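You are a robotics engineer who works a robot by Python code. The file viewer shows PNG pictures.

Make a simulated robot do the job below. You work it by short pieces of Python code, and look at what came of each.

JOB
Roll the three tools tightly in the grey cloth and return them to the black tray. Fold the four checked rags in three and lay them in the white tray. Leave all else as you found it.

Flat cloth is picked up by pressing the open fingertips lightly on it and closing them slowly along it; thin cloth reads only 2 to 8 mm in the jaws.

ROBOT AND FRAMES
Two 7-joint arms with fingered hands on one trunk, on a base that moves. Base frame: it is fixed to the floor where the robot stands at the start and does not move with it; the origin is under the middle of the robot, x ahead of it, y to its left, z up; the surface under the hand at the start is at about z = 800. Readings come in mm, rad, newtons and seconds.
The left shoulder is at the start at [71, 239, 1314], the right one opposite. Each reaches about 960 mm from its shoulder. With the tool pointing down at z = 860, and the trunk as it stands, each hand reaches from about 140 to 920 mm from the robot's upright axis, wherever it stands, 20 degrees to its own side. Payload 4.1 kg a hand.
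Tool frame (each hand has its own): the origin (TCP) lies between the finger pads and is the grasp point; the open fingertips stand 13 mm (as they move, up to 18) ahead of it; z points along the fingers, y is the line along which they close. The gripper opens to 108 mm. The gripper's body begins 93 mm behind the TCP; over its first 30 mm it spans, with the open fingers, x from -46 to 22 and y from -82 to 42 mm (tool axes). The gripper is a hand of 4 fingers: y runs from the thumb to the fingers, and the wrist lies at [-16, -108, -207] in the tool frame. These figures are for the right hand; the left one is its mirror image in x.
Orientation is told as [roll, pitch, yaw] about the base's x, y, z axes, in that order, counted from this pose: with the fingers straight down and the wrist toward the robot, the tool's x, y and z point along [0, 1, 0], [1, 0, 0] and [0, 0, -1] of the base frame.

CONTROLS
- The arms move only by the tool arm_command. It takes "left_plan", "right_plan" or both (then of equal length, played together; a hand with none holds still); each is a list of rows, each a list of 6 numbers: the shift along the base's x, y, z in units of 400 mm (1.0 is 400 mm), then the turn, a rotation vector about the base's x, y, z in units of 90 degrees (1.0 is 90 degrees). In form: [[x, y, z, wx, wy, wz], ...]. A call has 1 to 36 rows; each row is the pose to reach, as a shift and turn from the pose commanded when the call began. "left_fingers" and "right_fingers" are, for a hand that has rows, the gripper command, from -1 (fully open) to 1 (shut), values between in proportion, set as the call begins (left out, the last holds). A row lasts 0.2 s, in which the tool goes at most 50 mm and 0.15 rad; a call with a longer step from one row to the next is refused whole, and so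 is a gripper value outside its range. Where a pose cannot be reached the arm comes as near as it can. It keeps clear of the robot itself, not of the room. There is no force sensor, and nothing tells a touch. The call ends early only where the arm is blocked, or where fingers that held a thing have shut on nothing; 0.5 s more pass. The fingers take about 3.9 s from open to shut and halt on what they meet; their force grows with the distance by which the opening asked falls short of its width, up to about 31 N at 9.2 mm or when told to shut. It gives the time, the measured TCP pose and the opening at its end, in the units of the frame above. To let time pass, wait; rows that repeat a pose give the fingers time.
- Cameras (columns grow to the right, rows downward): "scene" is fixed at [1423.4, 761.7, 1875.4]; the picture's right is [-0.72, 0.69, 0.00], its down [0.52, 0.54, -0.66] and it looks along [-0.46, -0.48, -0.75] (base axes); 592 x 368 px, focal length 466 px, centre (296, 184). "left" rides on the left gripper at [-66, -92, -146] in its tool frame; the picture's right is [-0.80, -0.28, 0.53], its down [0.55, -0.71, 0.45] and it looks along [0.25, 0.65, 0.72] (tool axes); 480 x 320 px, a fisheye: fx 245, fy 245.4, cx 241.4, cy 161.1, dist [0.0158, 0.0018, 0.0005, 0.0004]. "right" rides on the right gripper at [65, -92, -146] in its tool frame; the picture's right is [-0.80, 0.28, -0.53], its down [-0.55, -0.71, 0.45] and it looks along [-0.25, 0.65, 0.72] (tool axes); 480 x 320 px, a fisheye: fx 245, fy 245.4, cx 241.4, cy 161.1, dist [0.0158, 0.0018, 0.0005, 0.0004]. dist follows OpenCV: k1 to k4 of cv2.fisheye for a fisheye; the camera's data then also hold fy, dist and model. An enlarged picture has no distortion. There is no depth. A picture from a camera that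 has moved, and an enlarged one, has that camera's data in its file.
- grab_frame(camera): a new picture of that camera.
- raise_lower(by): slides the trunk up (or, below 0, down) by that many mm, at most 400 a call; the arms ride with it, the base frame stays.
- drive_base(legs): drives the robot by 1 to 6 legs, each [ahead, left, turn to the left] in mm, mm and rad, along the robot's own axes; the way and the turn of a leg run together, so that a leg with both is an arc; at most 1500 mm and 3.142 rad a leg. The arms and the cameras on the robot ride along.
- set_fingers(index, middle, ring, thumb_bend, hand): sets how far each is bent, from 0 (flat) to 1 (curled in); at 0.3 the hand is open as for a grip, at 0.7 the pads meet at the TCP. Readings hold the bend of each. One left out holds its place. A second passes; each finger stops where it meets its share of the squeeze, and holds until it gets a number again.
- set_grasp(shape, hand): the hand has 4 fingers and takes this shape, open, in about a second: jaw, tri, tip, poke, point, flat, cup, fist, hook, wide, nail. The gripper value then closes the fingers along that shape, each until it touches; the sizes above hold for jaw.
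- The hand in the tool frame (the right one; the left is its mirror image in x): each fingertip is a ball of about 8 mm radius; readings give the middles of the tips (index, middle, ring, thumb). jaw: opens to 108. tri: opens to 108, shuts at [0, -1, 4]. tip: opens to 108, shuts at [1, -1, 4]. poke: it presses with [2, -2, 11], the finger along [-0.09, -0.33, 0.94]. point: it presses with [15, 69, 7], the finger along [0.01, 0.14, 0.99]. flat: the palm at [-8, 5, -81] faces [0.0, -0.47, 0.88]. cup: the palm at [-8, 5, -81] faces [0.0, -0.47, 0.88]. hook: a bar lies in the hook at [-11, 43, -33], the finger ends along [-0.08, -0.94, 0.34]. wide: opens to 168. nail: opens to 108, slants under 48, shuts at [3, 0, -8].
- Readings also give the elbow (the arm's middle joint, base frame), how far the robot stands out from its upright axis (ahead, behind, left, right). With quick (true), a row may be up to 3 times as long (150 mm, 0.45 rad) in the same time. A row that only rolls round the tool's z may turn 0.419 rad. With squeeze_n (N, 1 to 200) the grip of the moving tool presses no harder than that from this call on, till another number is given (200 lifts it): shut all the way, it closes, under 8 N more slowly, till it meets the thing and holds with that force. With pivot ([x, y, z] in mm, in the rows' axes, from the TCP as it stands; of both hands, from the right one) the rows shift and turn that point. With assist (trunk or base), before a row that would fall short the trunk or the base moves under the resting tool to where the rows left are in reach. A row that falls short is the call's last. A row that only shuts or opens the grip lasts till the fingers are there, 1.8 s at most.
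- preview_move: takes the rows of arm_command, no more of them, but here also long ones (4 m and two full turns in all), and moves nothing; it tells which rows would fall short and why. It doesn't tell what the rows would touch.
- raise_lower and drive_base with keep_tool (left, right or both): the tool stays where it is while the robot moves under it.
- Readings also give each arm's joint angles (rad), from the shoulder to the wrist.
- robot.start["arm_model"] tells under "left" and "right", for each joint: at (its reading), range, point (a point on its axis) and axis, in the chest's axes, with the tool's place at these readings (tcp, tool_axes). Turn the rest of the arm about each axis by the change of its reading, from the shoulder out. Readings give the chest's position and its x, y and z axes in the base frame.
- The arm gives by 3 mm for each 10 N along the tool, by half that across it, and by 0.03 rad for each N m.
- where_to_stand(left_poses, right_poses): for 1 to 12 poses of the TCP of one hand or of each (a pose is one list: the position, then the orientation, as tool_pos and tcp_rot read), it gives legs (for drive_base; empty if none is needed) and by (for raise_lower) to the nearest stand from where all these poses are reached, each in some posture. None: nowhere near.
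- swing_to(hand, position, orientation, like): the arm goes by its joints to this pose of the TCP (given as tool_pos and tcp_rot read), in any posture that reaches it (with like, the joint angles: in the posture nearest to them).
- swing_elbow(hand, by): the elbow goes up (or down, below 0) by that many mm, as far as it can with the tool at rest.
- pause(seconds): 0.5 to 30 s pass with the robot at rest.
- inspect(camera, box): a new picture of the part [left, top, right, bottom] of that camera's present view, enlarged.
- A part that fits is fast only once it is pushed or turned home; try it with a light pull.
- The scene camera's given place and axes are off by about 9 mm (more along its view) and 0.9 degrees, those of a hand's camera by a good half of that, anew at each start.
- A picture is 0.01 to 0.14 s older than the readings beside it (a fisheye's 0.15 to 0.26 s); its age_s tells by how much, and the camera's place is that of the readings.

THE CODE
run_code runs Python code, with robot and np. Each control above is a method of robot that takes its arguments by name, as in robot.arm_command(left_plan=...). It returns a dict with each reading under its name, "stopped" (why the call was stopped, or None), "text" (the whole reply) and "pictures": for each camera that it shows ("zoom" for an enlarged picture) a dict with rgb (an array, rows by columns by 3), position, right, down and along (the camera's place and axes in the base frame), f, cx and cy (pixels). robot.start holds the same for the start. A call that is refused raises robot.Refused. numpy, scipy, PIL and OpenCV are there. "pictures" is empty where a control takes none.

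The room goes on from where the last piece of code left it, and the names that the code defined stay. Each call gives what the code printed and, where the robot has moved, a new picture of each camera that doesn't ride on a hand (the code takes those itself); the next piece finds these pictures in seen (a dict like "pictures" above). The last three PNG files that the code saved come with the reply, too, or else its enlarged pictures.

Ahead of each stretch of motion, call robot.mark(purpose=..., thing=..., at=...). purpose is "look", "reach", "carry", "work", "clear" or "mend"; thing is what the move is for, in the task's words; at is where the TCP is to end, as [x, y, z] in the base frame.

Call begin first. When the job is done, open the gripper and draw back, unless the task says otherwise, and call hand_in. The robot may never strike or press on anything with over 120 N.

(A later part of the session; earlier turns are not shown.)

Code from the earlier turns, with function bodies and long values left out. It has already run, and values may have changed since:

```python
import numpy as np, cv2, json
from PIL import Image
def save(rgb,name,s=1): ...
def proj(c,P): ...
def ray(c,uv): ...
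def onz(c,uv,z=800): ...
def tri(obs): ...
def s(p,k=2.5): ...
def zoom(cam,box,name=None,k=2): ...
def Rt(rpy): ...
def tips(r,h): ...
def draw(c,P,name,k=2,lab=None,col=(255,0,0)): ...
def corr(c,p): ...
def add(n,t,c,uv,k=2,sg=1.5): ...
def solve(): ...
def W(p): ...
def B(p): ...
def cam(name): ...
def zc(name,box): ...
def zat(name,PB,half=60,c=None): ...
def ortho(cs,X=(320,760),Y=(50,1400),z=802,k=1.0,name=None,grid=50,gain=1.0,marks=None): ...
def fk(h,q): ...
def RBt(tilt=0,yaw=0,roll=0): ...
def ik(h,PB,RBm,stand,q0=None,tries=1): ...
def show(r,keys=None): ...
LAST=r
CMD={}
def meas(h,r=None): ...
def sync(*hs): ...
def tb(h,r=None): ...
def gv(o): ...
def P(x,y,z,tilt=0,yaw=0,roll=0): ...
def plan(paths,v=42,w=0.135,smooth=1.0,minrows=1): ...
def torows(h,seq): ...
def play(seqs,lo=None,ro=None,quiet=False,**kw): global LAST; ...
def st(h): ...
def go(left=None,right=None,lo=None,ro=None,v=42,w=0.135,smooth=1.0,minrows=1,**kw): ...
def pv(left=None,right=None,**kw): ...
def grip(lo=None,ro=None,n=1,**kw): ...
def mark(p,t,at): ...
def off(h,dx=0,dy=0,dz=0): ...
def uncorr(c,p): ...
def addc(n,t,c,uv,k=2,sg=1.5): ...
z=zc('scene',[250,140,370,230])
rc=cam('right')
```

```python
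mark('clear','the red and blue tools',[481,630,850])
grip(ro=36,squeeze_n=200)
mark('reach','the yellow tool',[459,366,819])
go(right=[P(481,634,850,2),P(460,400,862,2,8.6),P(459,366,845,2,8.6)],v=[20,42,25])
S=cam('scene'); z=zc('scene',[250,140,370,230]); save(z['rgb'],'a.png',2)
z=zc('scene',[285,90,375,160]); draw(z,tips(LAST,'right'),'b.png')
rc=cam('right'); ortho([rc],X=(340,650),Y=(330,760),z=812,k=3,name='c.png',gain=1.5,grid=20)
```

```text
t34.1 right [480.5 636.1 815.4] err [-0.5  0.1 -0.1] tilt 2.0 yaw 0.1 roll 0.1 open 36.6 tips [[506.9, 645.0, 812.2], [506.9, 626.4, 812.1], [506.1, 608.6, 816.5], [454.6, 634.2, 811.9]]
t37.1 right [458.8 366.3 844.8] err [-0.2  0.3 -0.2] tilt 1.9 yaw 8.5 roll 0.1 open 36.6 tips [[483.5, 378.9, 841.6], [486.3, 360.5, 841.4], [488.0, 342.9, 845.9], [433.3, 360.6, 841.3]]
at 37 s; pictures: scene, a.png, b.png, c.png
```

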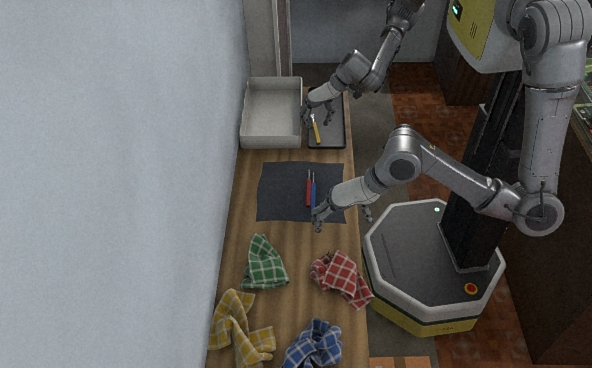

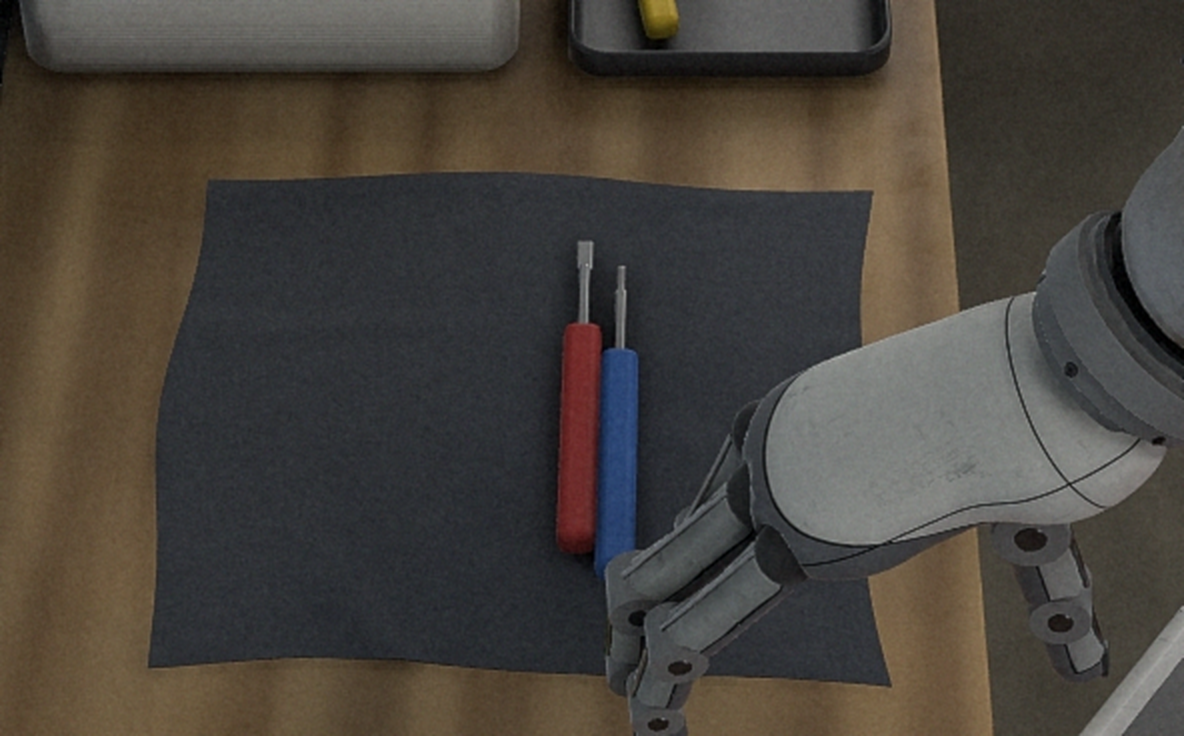

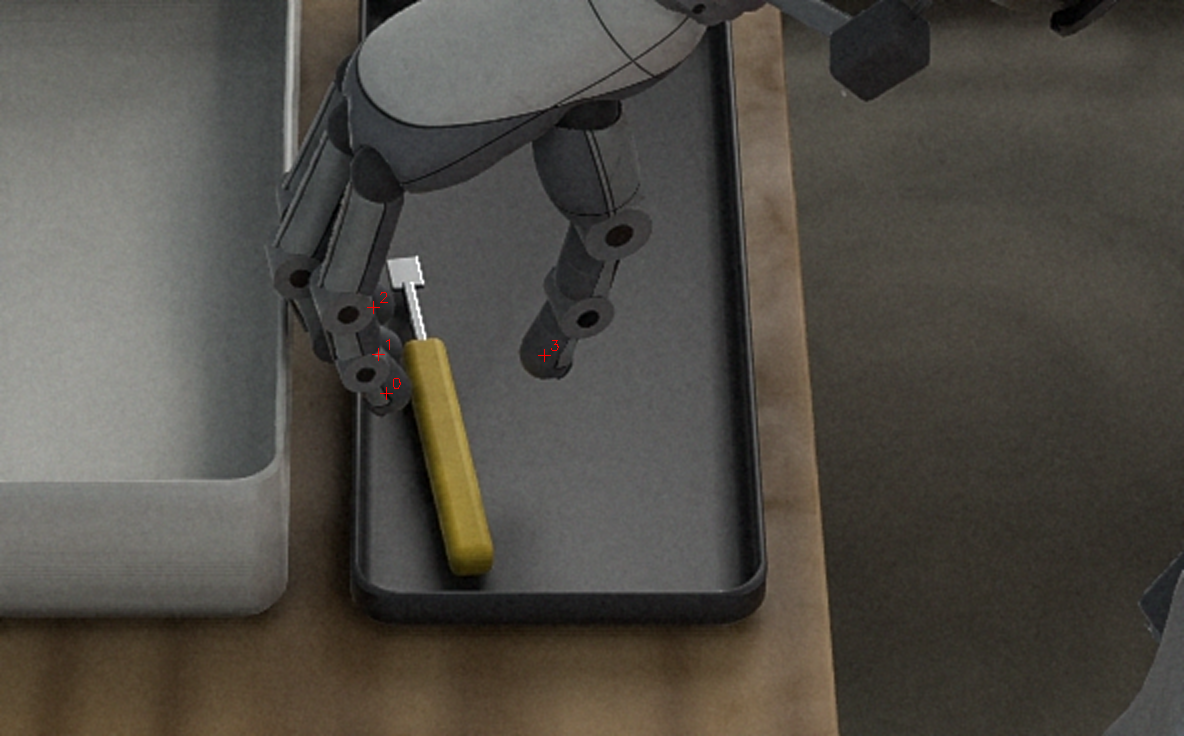

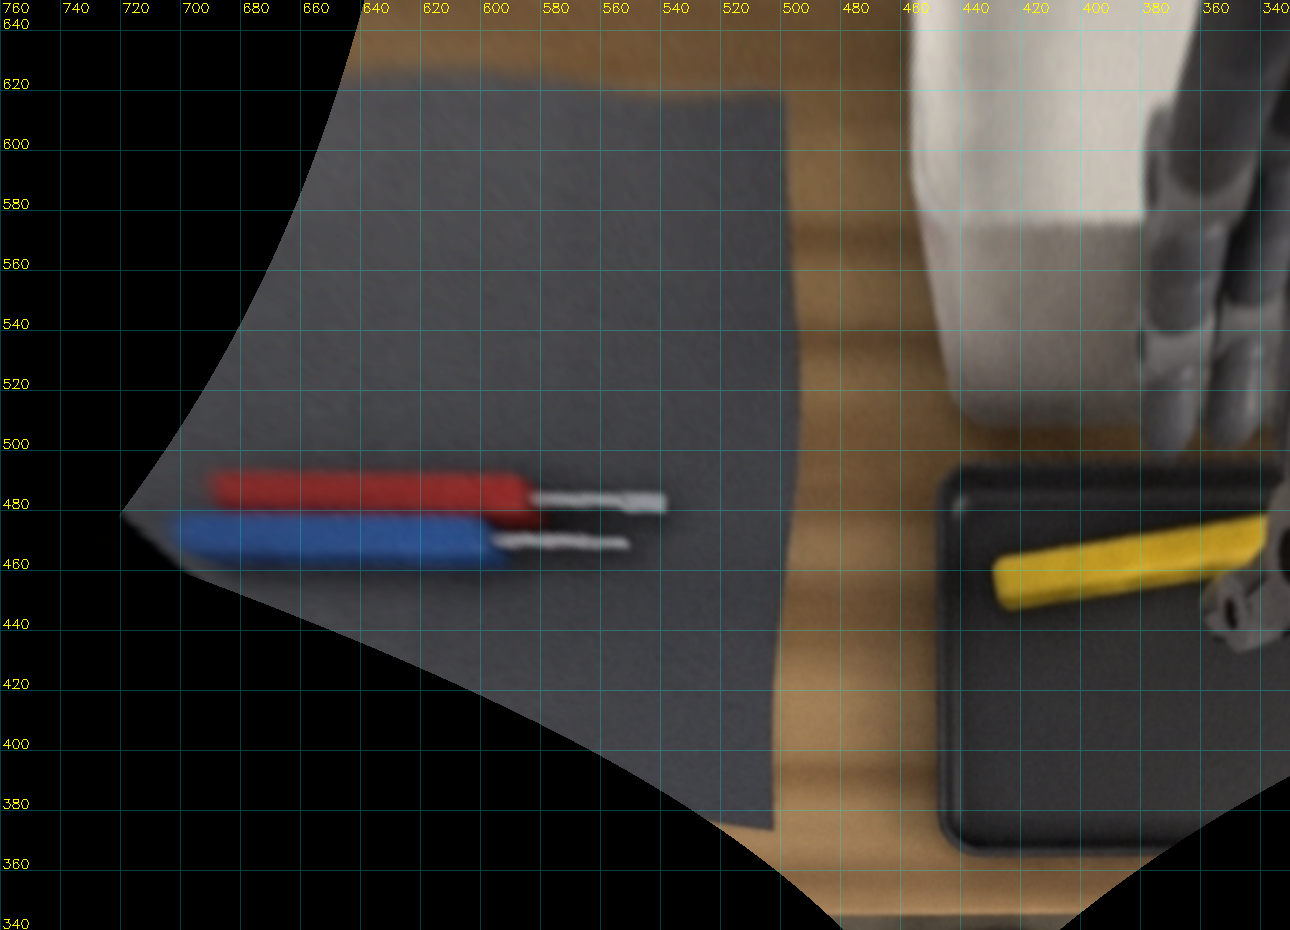

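```python
mark('reach','the yellow tool',[457.5,394,819])
go(right=[P(457.5,394,832,2,9.8),P(457.5,394,819.3,2,9.8)],ro=24,v=[12,6])
grip(ro=5,squeeze_n=15)
print(LAST['right_fingertips'])
mark('carry','the yellow tool',[480,664,830])
go(right=[P(457,394,850,2,9.8),P(478,640,860,2,0),P(479,664,842,2,0)],v=[15,42,18])
z=zc('scene',[270,150,350,220]); save(z['rgb'],'a.png',2)
rc=cam('right'); z=zat('right',[478,650,820],70,rc); save(z['rgb'],'b.png',2)
lc=cam('left'); z2=zat('left',[478,650,820],70,lc); save(z2['rgb'],'c.png',2)
```

```text
t39.0 right [457.1 394.3 819.7] err [-0.4  0.3  0.4] tilt 2.1 yaw 9.8 roll 0.0 open 23.1 tips [[475.6, 407.2, 815.0], [477.5, 387.5, 816.3], [482.0, 371.0, 820.4], [438.2, 389.4, 816.4]]
t40.3 right [457.1 394.1 819.5] err [-0.4  0.1  0.2] tilt 2.1 yaw 9.7 roll 0.0 open 10.2 tips [[466.2, 404.9, 814.7], [470.6, 387.0, 817.0], [473.0, 369.5, 819.5], [444.0, 392.2, 816.3]]
[[9.1, 10.6, 5.2], [-9.2, 12.0, 2.9], [-26.9, 11.5, 0.4], [0.4, -13.4, 2.7]]
t43.2 right [478.6 664.3 842. ] err [-0.4  0.3  0. ] tilt 2.0 yaw -0.2 roll 0.1 open 9.3 tips [[489.4, 673.3, 837.2], [490.2, 654.2, 837.7], [488.8, 636.8, 842.2], [464.8, 664.5, 838.4]]
at 43 s; pictures: scene, a.png, b.png, c.png
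```

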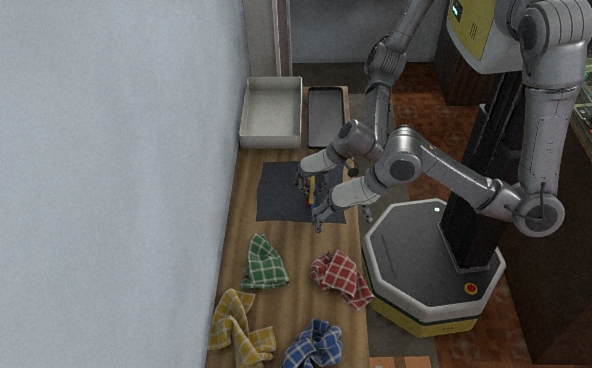

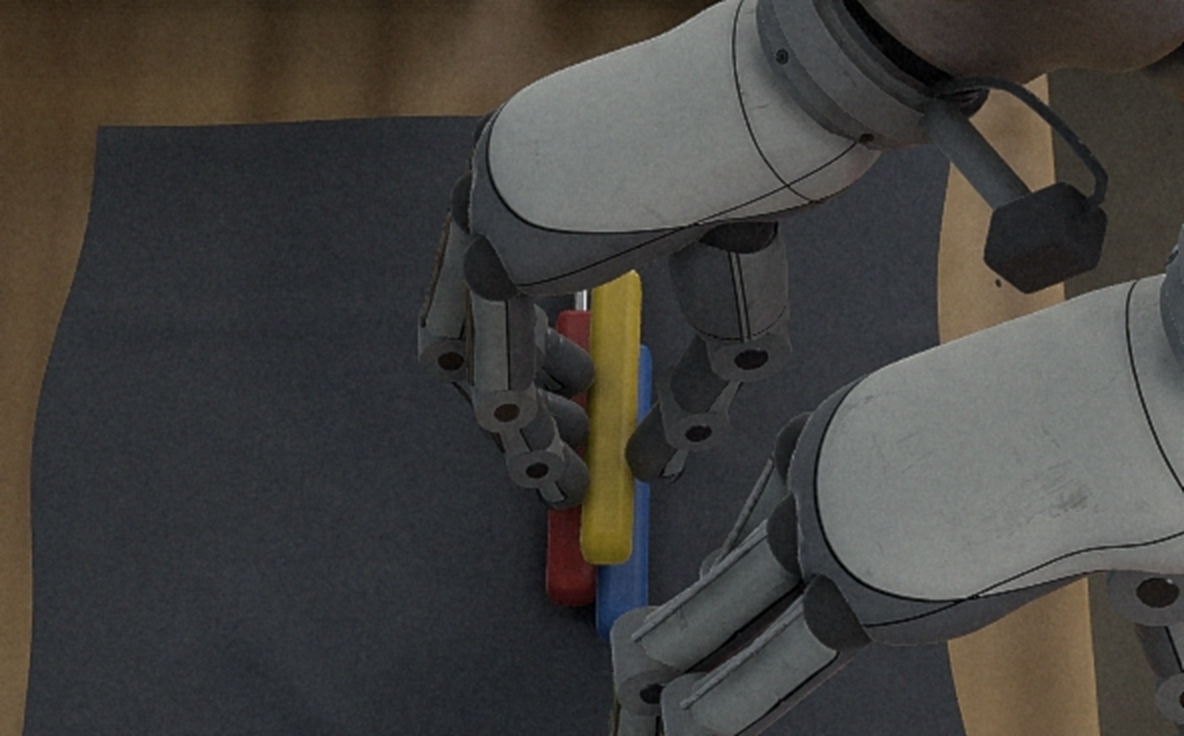

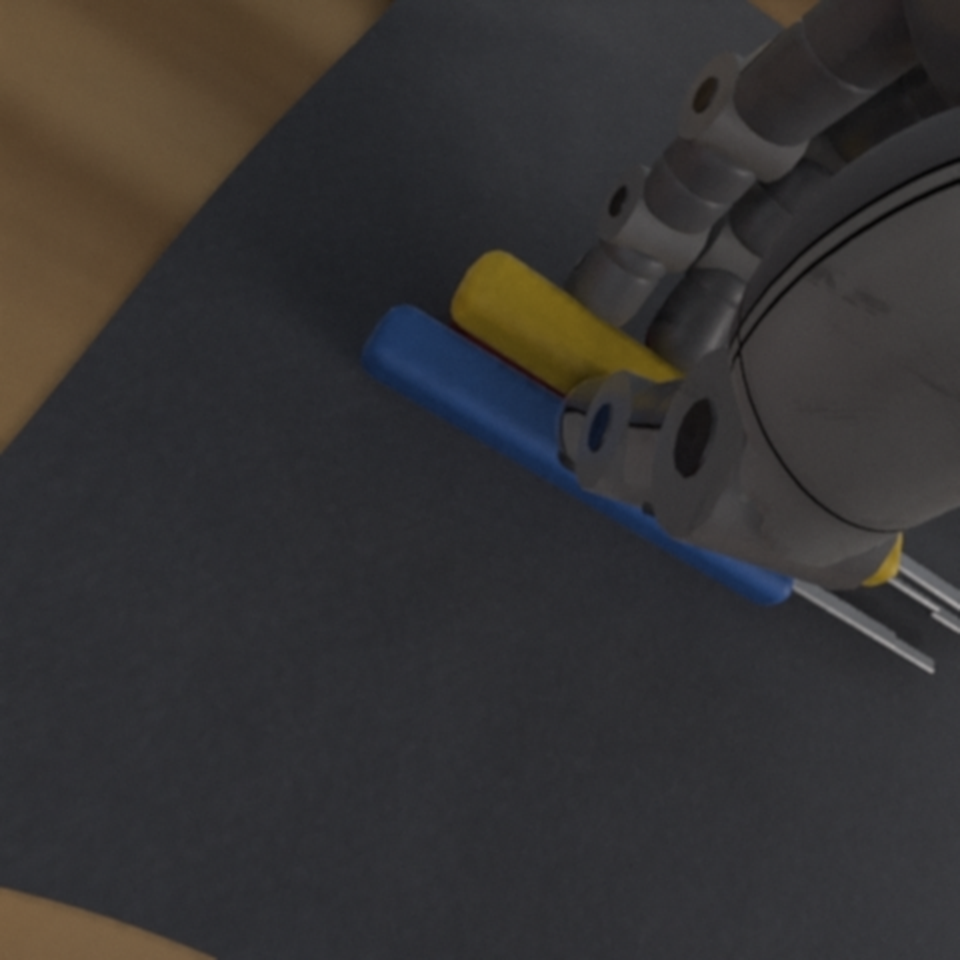

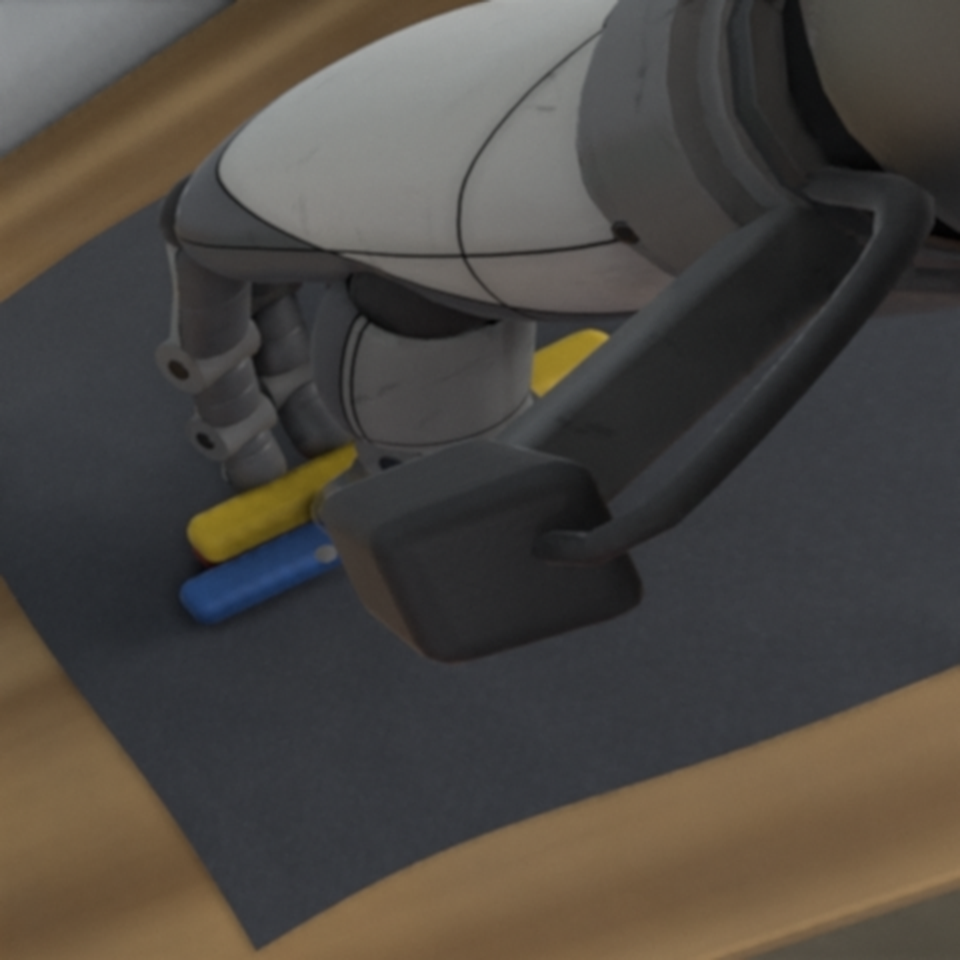

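```python
mark('carry','the yellow tool',[480,664,830])
go(right=[P(480,664,830,2,1.5)],v=6)
mark('clear','the yellow tool',[480,660,860])
grip(ro=28,squeeze_n=200)
mark('reach','the grey cloth',[403,545,812])
go(right=[P(479,662,858,2,1.5),P(420,560,856,1.5,7),P(403,545,840,1.5,8)],v=[16,40,20])
z=zc('scene',[250,150,360,228]); save(z['rgb'],'a.png',2)
rc=cam('right');lc=cam('left'); ortho([lc],X=(330,660),Y=(480,780),z=801.6,k=3,name='b.png',gain=1.5,grid=20)
ortho([rc],X=(330,660),Y=(480,780),z=801.6,k=3,name='c.png',gain=1.5,grid=20)
pv(left=[P(400,760,900,2,-5),P(403,708,840,2,-8),P(403,708,812,2,-8)])
```

```text
t44.5 right [480.2 664.6 831.4] err [0.2 0.6 1.4] tilt 2.1 yaw 1.3 roll -0.6 open 9.3 tips [[490.7, 672.6, 827.8], [492.1, 655.2, 828.5], [488.8, 637.5, 832.7], [467.6, 663.8, 827.9]]
t45.9 right [479.8 664.4 829.9] err [-0.2  0.4 -0.1] tilt 2.0 yaw 1.2 roll -0.2 open 28.8 tips [[501.5, 673.3, 825.9], [502.5, 655.2, 826.3], [501.4, 636.3, 830.8], [457.6, 663.1, 826.0]]
t47.9 right [403.1 544.6 840. ] err [ 0.1 -0.4  0. ] tilt 1.6 yaw 8.2 roll -0.1 open 29.1 tips [[423.4, 556.1, 835.9], [426.6, 538.3, 836.2], [428.9, 520.1, 840.5], [381.1, 540.6, 836.3]]
every row is in reach
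left fingertips at the last pose, as now bent (base frame): [[814.0, 162.0, 811.0], [830.0, 173.0, 811.0], [844.0, 184.0, 815.0], [754.0, 269.0, 809.0]]
at 48 s; pictures: scene, a.png, b.png, c.png
```

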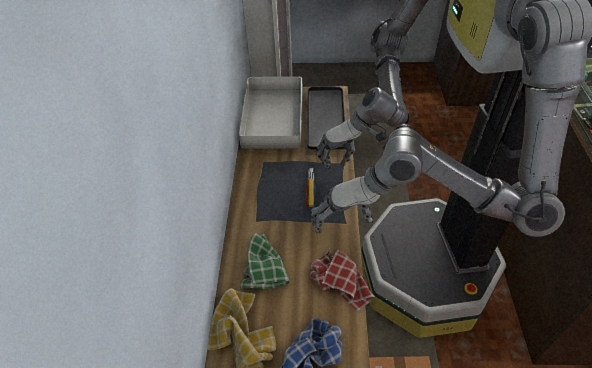

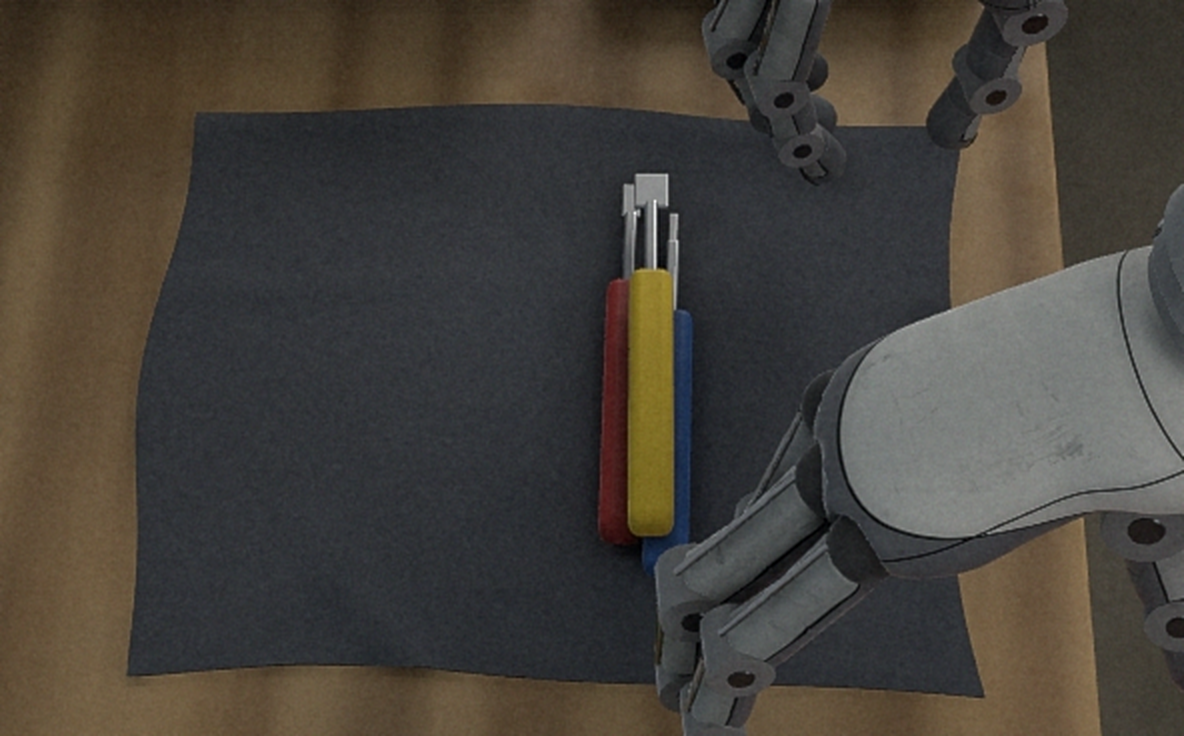

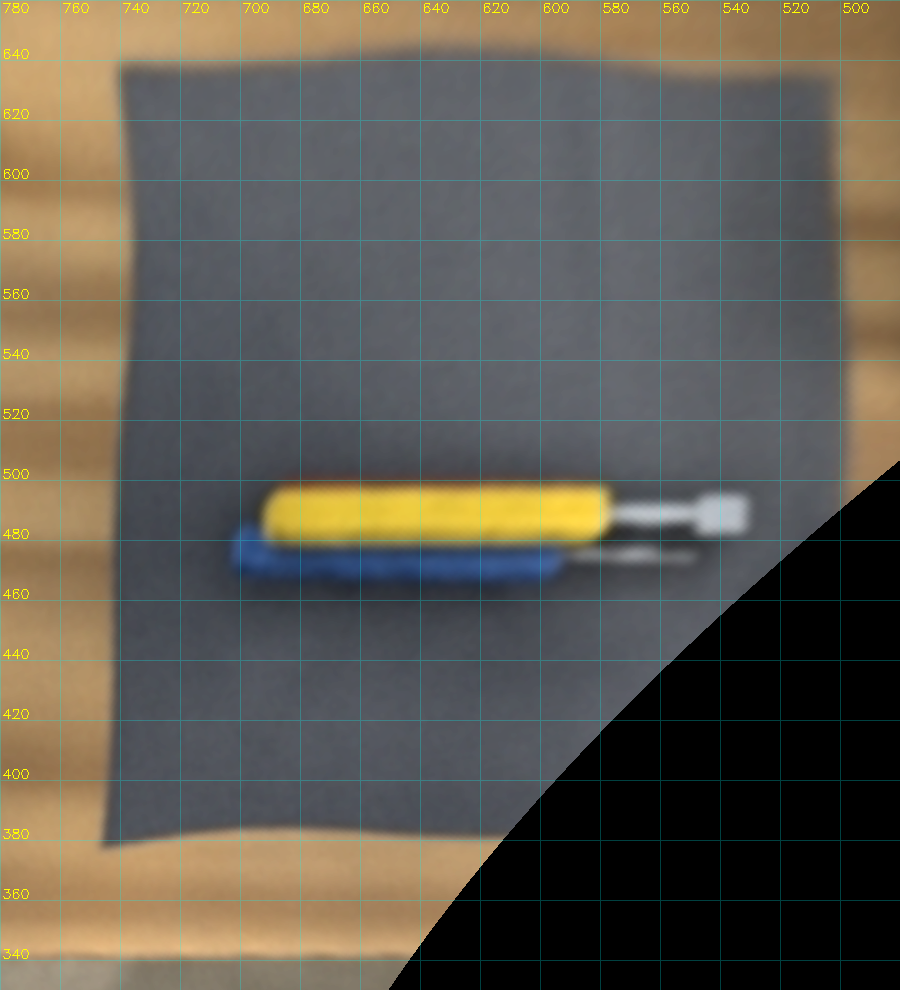

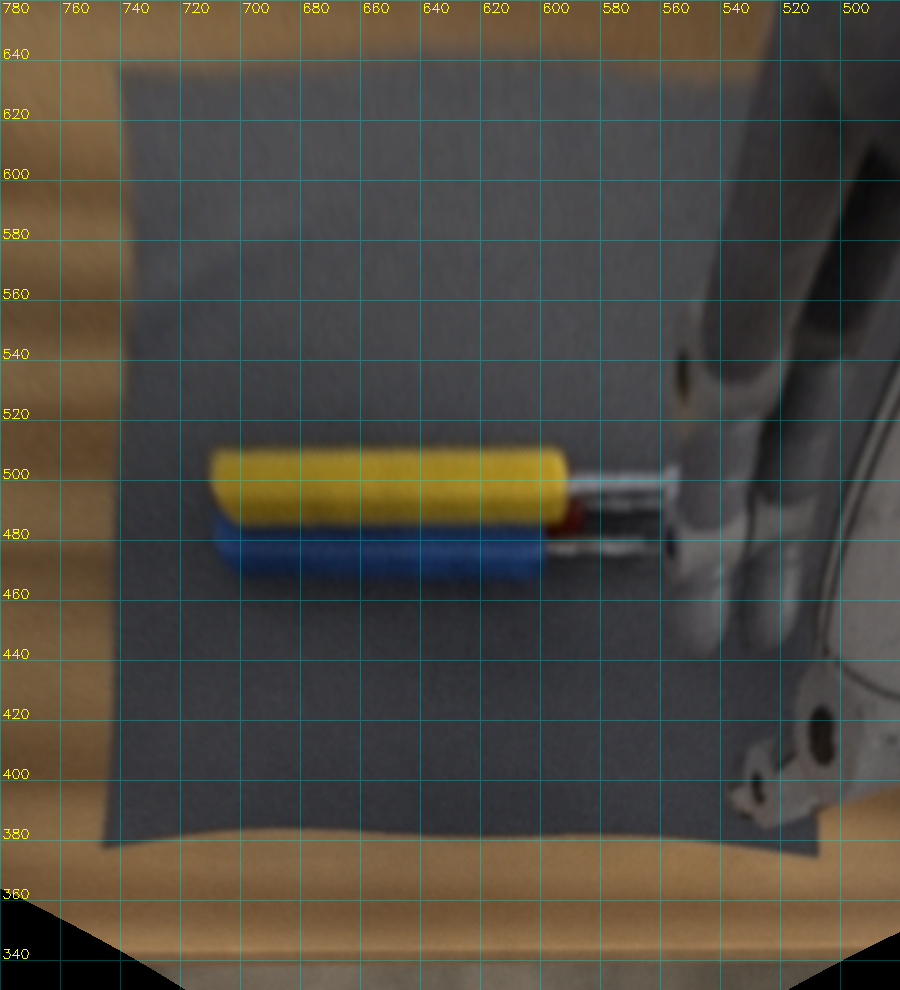

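```python
mark('reach','the grey cloth',[405,545,813])
go(left=[P(402,765,900,2,-5),P(409,708,840,2,-8)],lo=28,v=[22,14],minrows=14)
print(LAST['left_fingertips'],LAST['right_fingertips'])
sync()
go(left=[P(409,708,818,2,-8),P(409,708,813,2,-8)],right=[P(405.5,545,818,1.5,8),P(405.5,545,813,1.5,8)],v=[14,4])
print(LAST['left_fingertips'],LAST['right_fingertips'])
rc=cam('right');lc=cam('left')
save(zat('right',[409,708,815],50,rc)['rgb'],'a.png',2); save(zat('left',[405,545,815],50,lc)['rgb'],'b.png',2)
```

```text
t51.8 left [407.7 707.7 840.7] err [-1.3 -0.3  0.7] tilt 2.0 yaw -8.1 roll 0.1 open 27.6 tips [[428.3, 696.6, 837.0], [429.6, 714.3, 837.3], [433.4, 730.8, 840.6], [384.4, 712.4, 838.1]]
[[-8.1, 21.8, 4.4], [9.6, 20.6, 4.1], [26.5, 22.1, 0.9], [1.4, -23.8, 1.8]] [[8.5, 21.7, 4.7], [-9.6, 22.3, 4.4], [-28.0, 22.1, 0.2], [-0.8, -22.4, 3.1]]
t53.1 left [408.6 708.5 814.2] err [-0.4  0.5  1.2] tilt 2.0 yaw -8.1 roll 0.1 open 27.3 tips [[429.2, 697.3, 810.5], [430.5, 715.0, 810.8], [434.3, 731.6, 814.1], [385.3, 713.2, 811.6]]
t53.1 right [405.5 545.8 814.4] err [0.  0.8 1.4] tilt 1.4 yaw 7.7 roll 0.0 open 29.4 tips [[426.0, 557.2, 810.2], [429.0, 539.3, 810.6], [431.2, 521.0, 814.8], [383.5, 542.0, 810.7]]
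[[-8.1, 21.8, 4.4], [9.6, 20.6, 4.1], [26.5, 22.1, 0.9], [1.4, -23.8, 1.8]] [[8.5, 21.7, 4.7], [-9.6, 22.3, 4.4], [-28.0, 22.1, 0.2], [-0.8, -22.4, 3.1]]
at 54 s; pictures: scene, a.png, b.png
```

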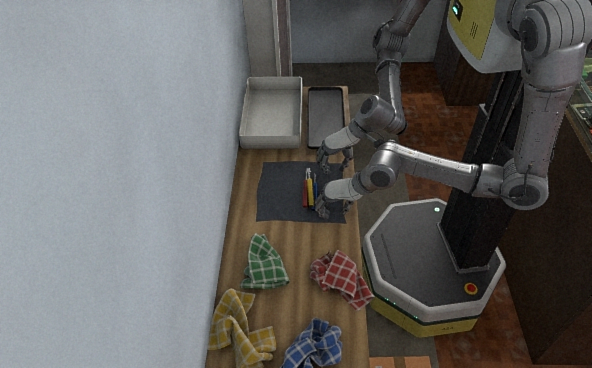

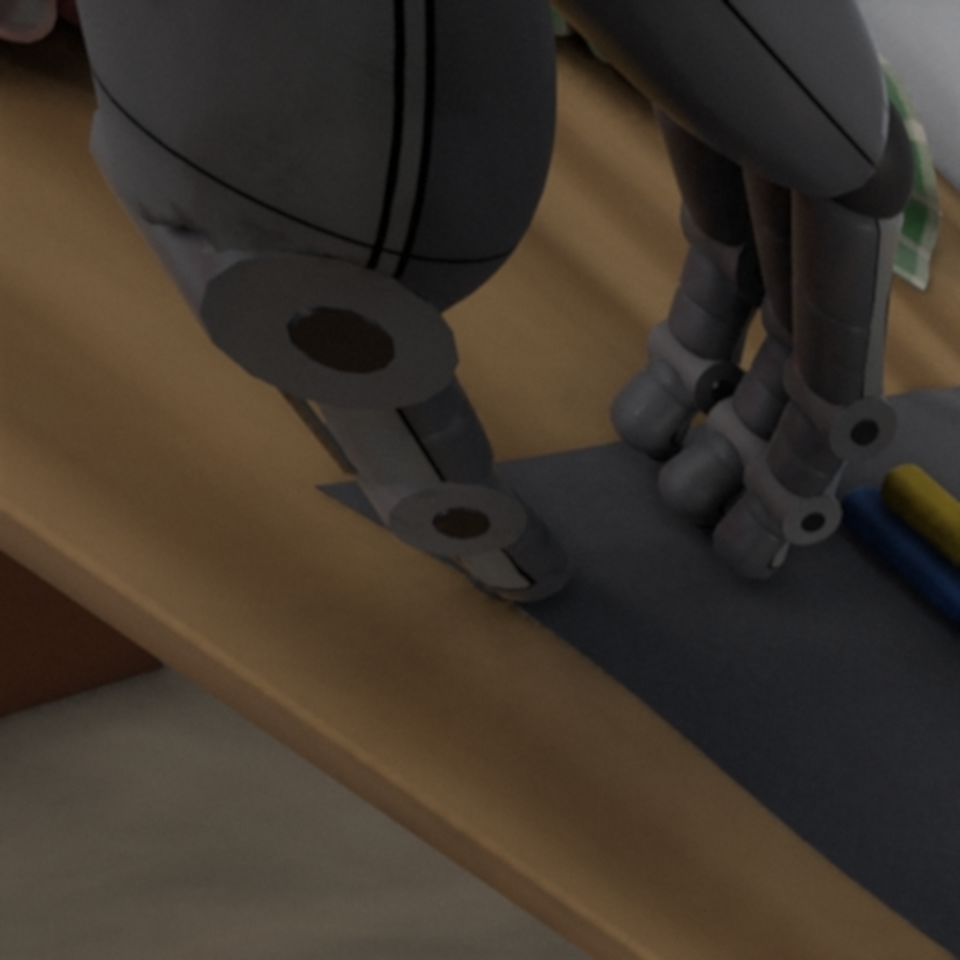

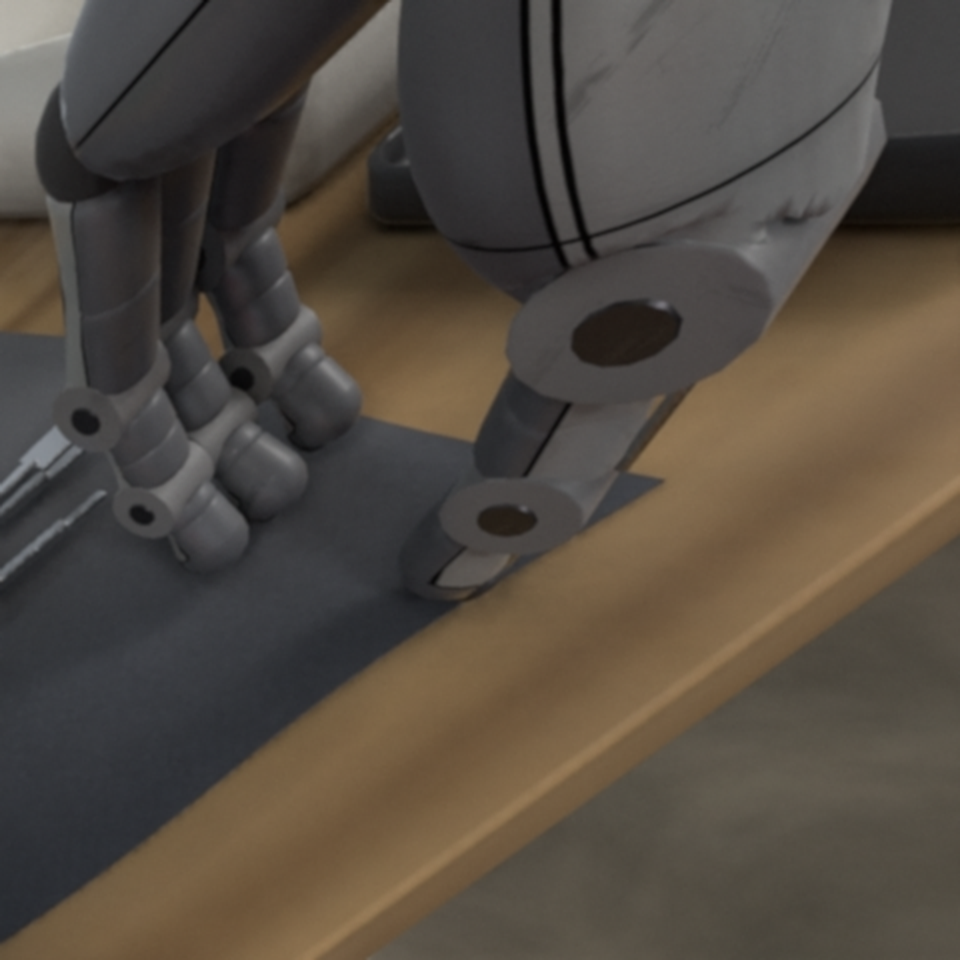

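```python
mark('work','the grey cloth',[416,546,813])
go(left=[P(409.5,708,812.7,4,-8),P(420,706.5,812.7,4,-8)],right=[P(406,545,812.7,2,8),P(416.5,546.5,812.7,2,8)],lo=0,ro=0,v=[1,2.4],smooth=0.3,minrows=7,squeeze_n=200)
rc=cam('right');lc=cam('left')
save(zat('right',[420,708,815],50,rc)['rgb'],'a.png',2)
go(left=[P(428,706.5,840,0,-8)],right=[P(425,546.5,840,0,8)],v=10)
rc=cam('right');lc=cam('left')
save(zat('right',[428,708,825],55,rc)['rgb'],'b.png',2); save(zat('left',[425,545,825],55,lc)['rgb'],'c.png',2)
```

```text
t55.8 left [419.7 706.8 813.9] err [-0.3  0.3  1.2] tilt 3.8 yaw -8.1 roll -0.1 open 0.0 tips [[421.2, 699.3, 810.4], [424.5, 717.2, 810.3], [423.9, 733.5, 813.6], [415.6, 705.0, 809.6]]
t55.8 right [416.1 547.4 815. ] err [-0.4  0.9  2.3] tilt 1.7 yaw 7.7 roll 0.0 open 0.0 tips [[416.7, 553.7, 810.6], [415.3, 537.3, 813.0], [419.5, 519.8, 815.2], [410.0, 548.0, 810.9]]
t57.9 left [427.6 706.9 840.2] err [-0.4  0.4  0.2] tilt -0.0 yaw -8.0 roll 0.0 open 0.0 tips [[428.8, 695.8, 835.2], [430.8, 716.2, 835.8], [431.8, 733.7, 839.9], [425.3, 704.9, 837.2]]
t57.9 right [425.3 546.9 840. ] err [0.3 0.4 0. ] tilt 0.3 yaw 7.6 roll 0.1 open 0.0 tips [[430.0, 557.5, 835.2], [424.0, 535.9, 839.4], [433.2, 519.7, 840.1], [423.2, 548.1, 838.2]]
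at 59 s; pictures: scene, a.png, b.png, c.png
```

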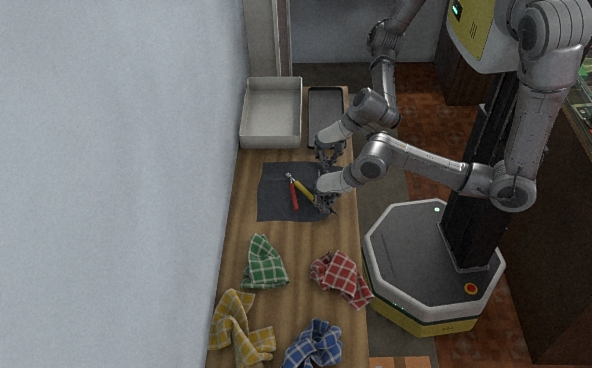

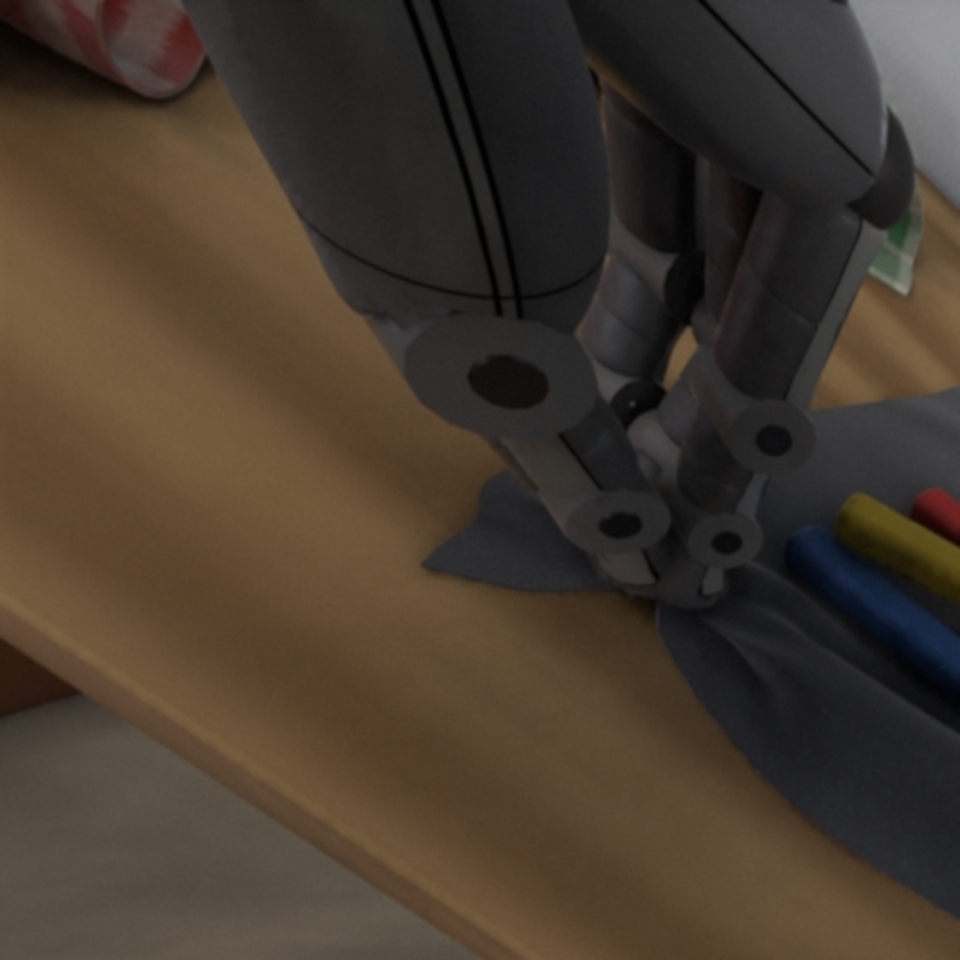

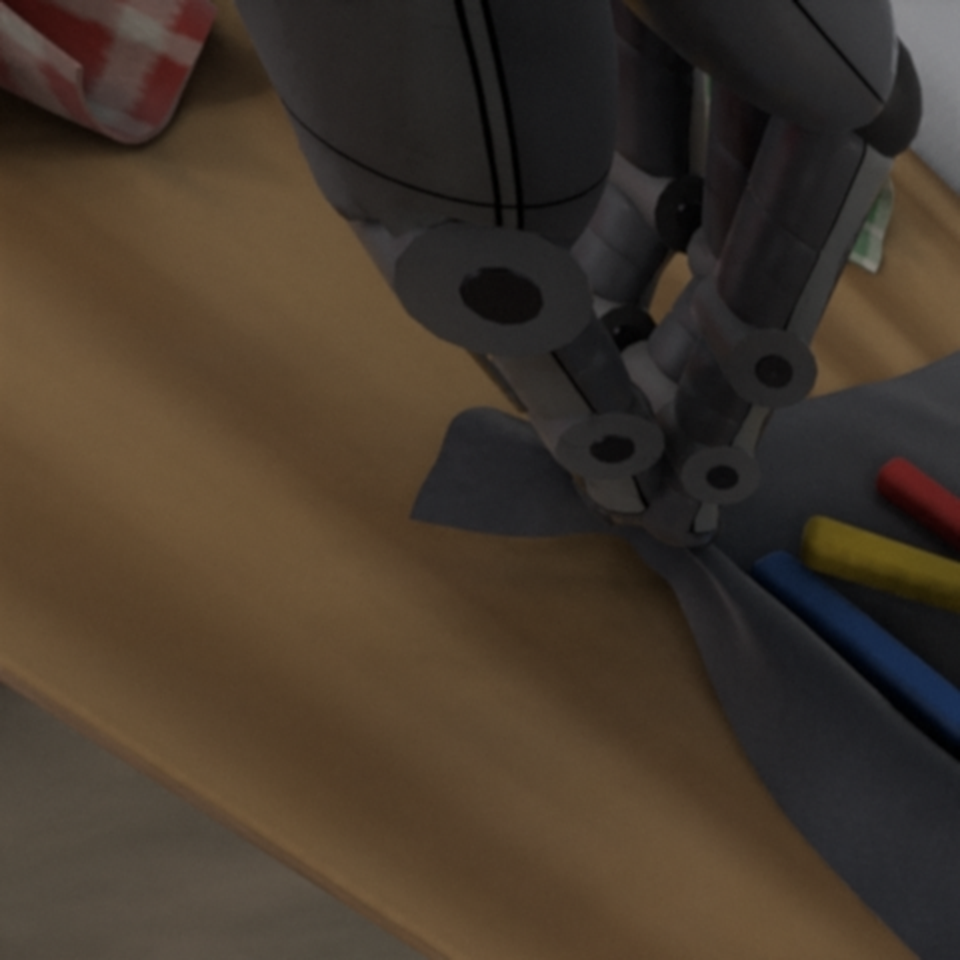

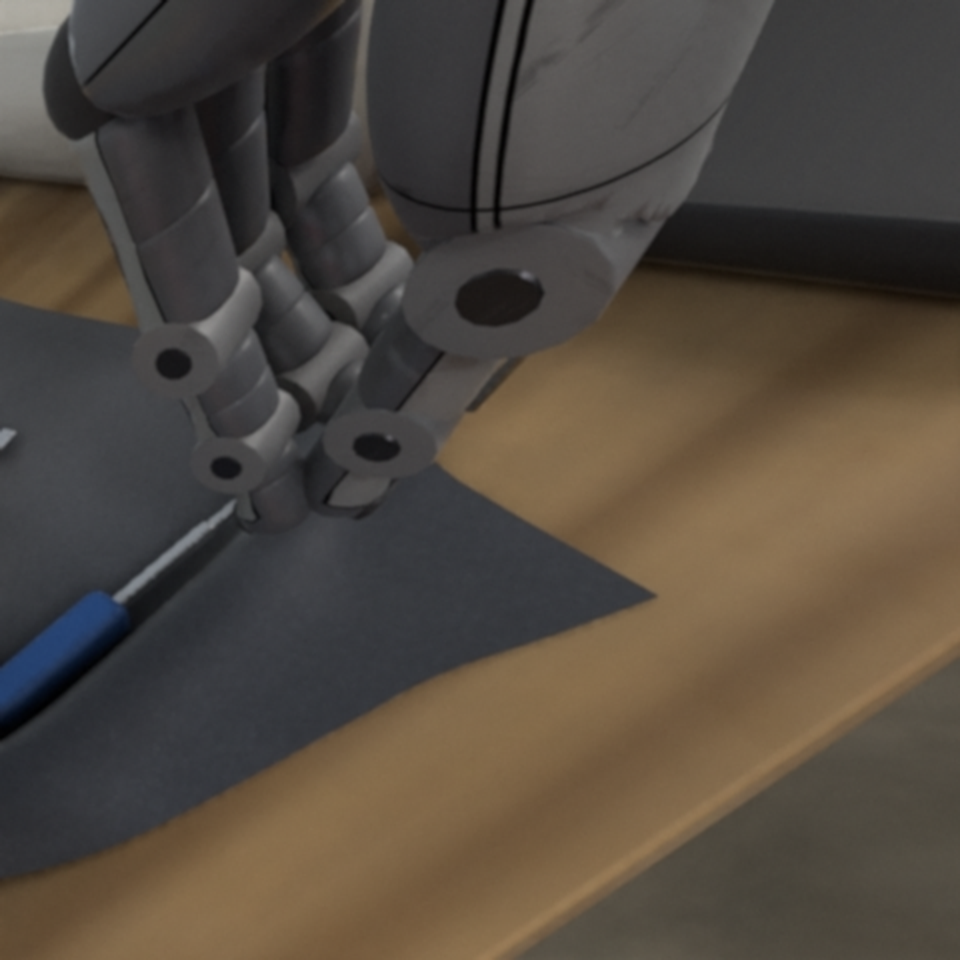

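```python
z=zc('scene',[250,150,360,228]); save(z['rgb'],'a.png',2)
save(rc['rgb'],'b.png',2.5)
o1=ortho([rc,zat('right',[500,630,808],130,rc)],X=(330,660),Y=(480,780),z=808,k=2.5,name='t1.png',gain=1.7,grid=20)
o2=ortho([lc,zat('left',[500,630,808],130,lc)],X=(330,660),Y=(480,780),z=808,k=2.5,name='t2.png',gain=1.3,grid=20)
def hcat(names,out):
    ims=[np.array(Image.open(n).convert('RGB')) for n in names]; H=max(i.shape[0] for i in ims)
    Image.fromarray(np.hstack([np.pad(i,((0,H-i.shape[0]),(0,4),(0,0))) for i in ims])).save(out)
    import os
    for n in names: os.remove(n)
hcat(['t1.png','t2.png'],'c.png')
```

```text
at 64 s; pictures: a.png, b.png, c.png
```

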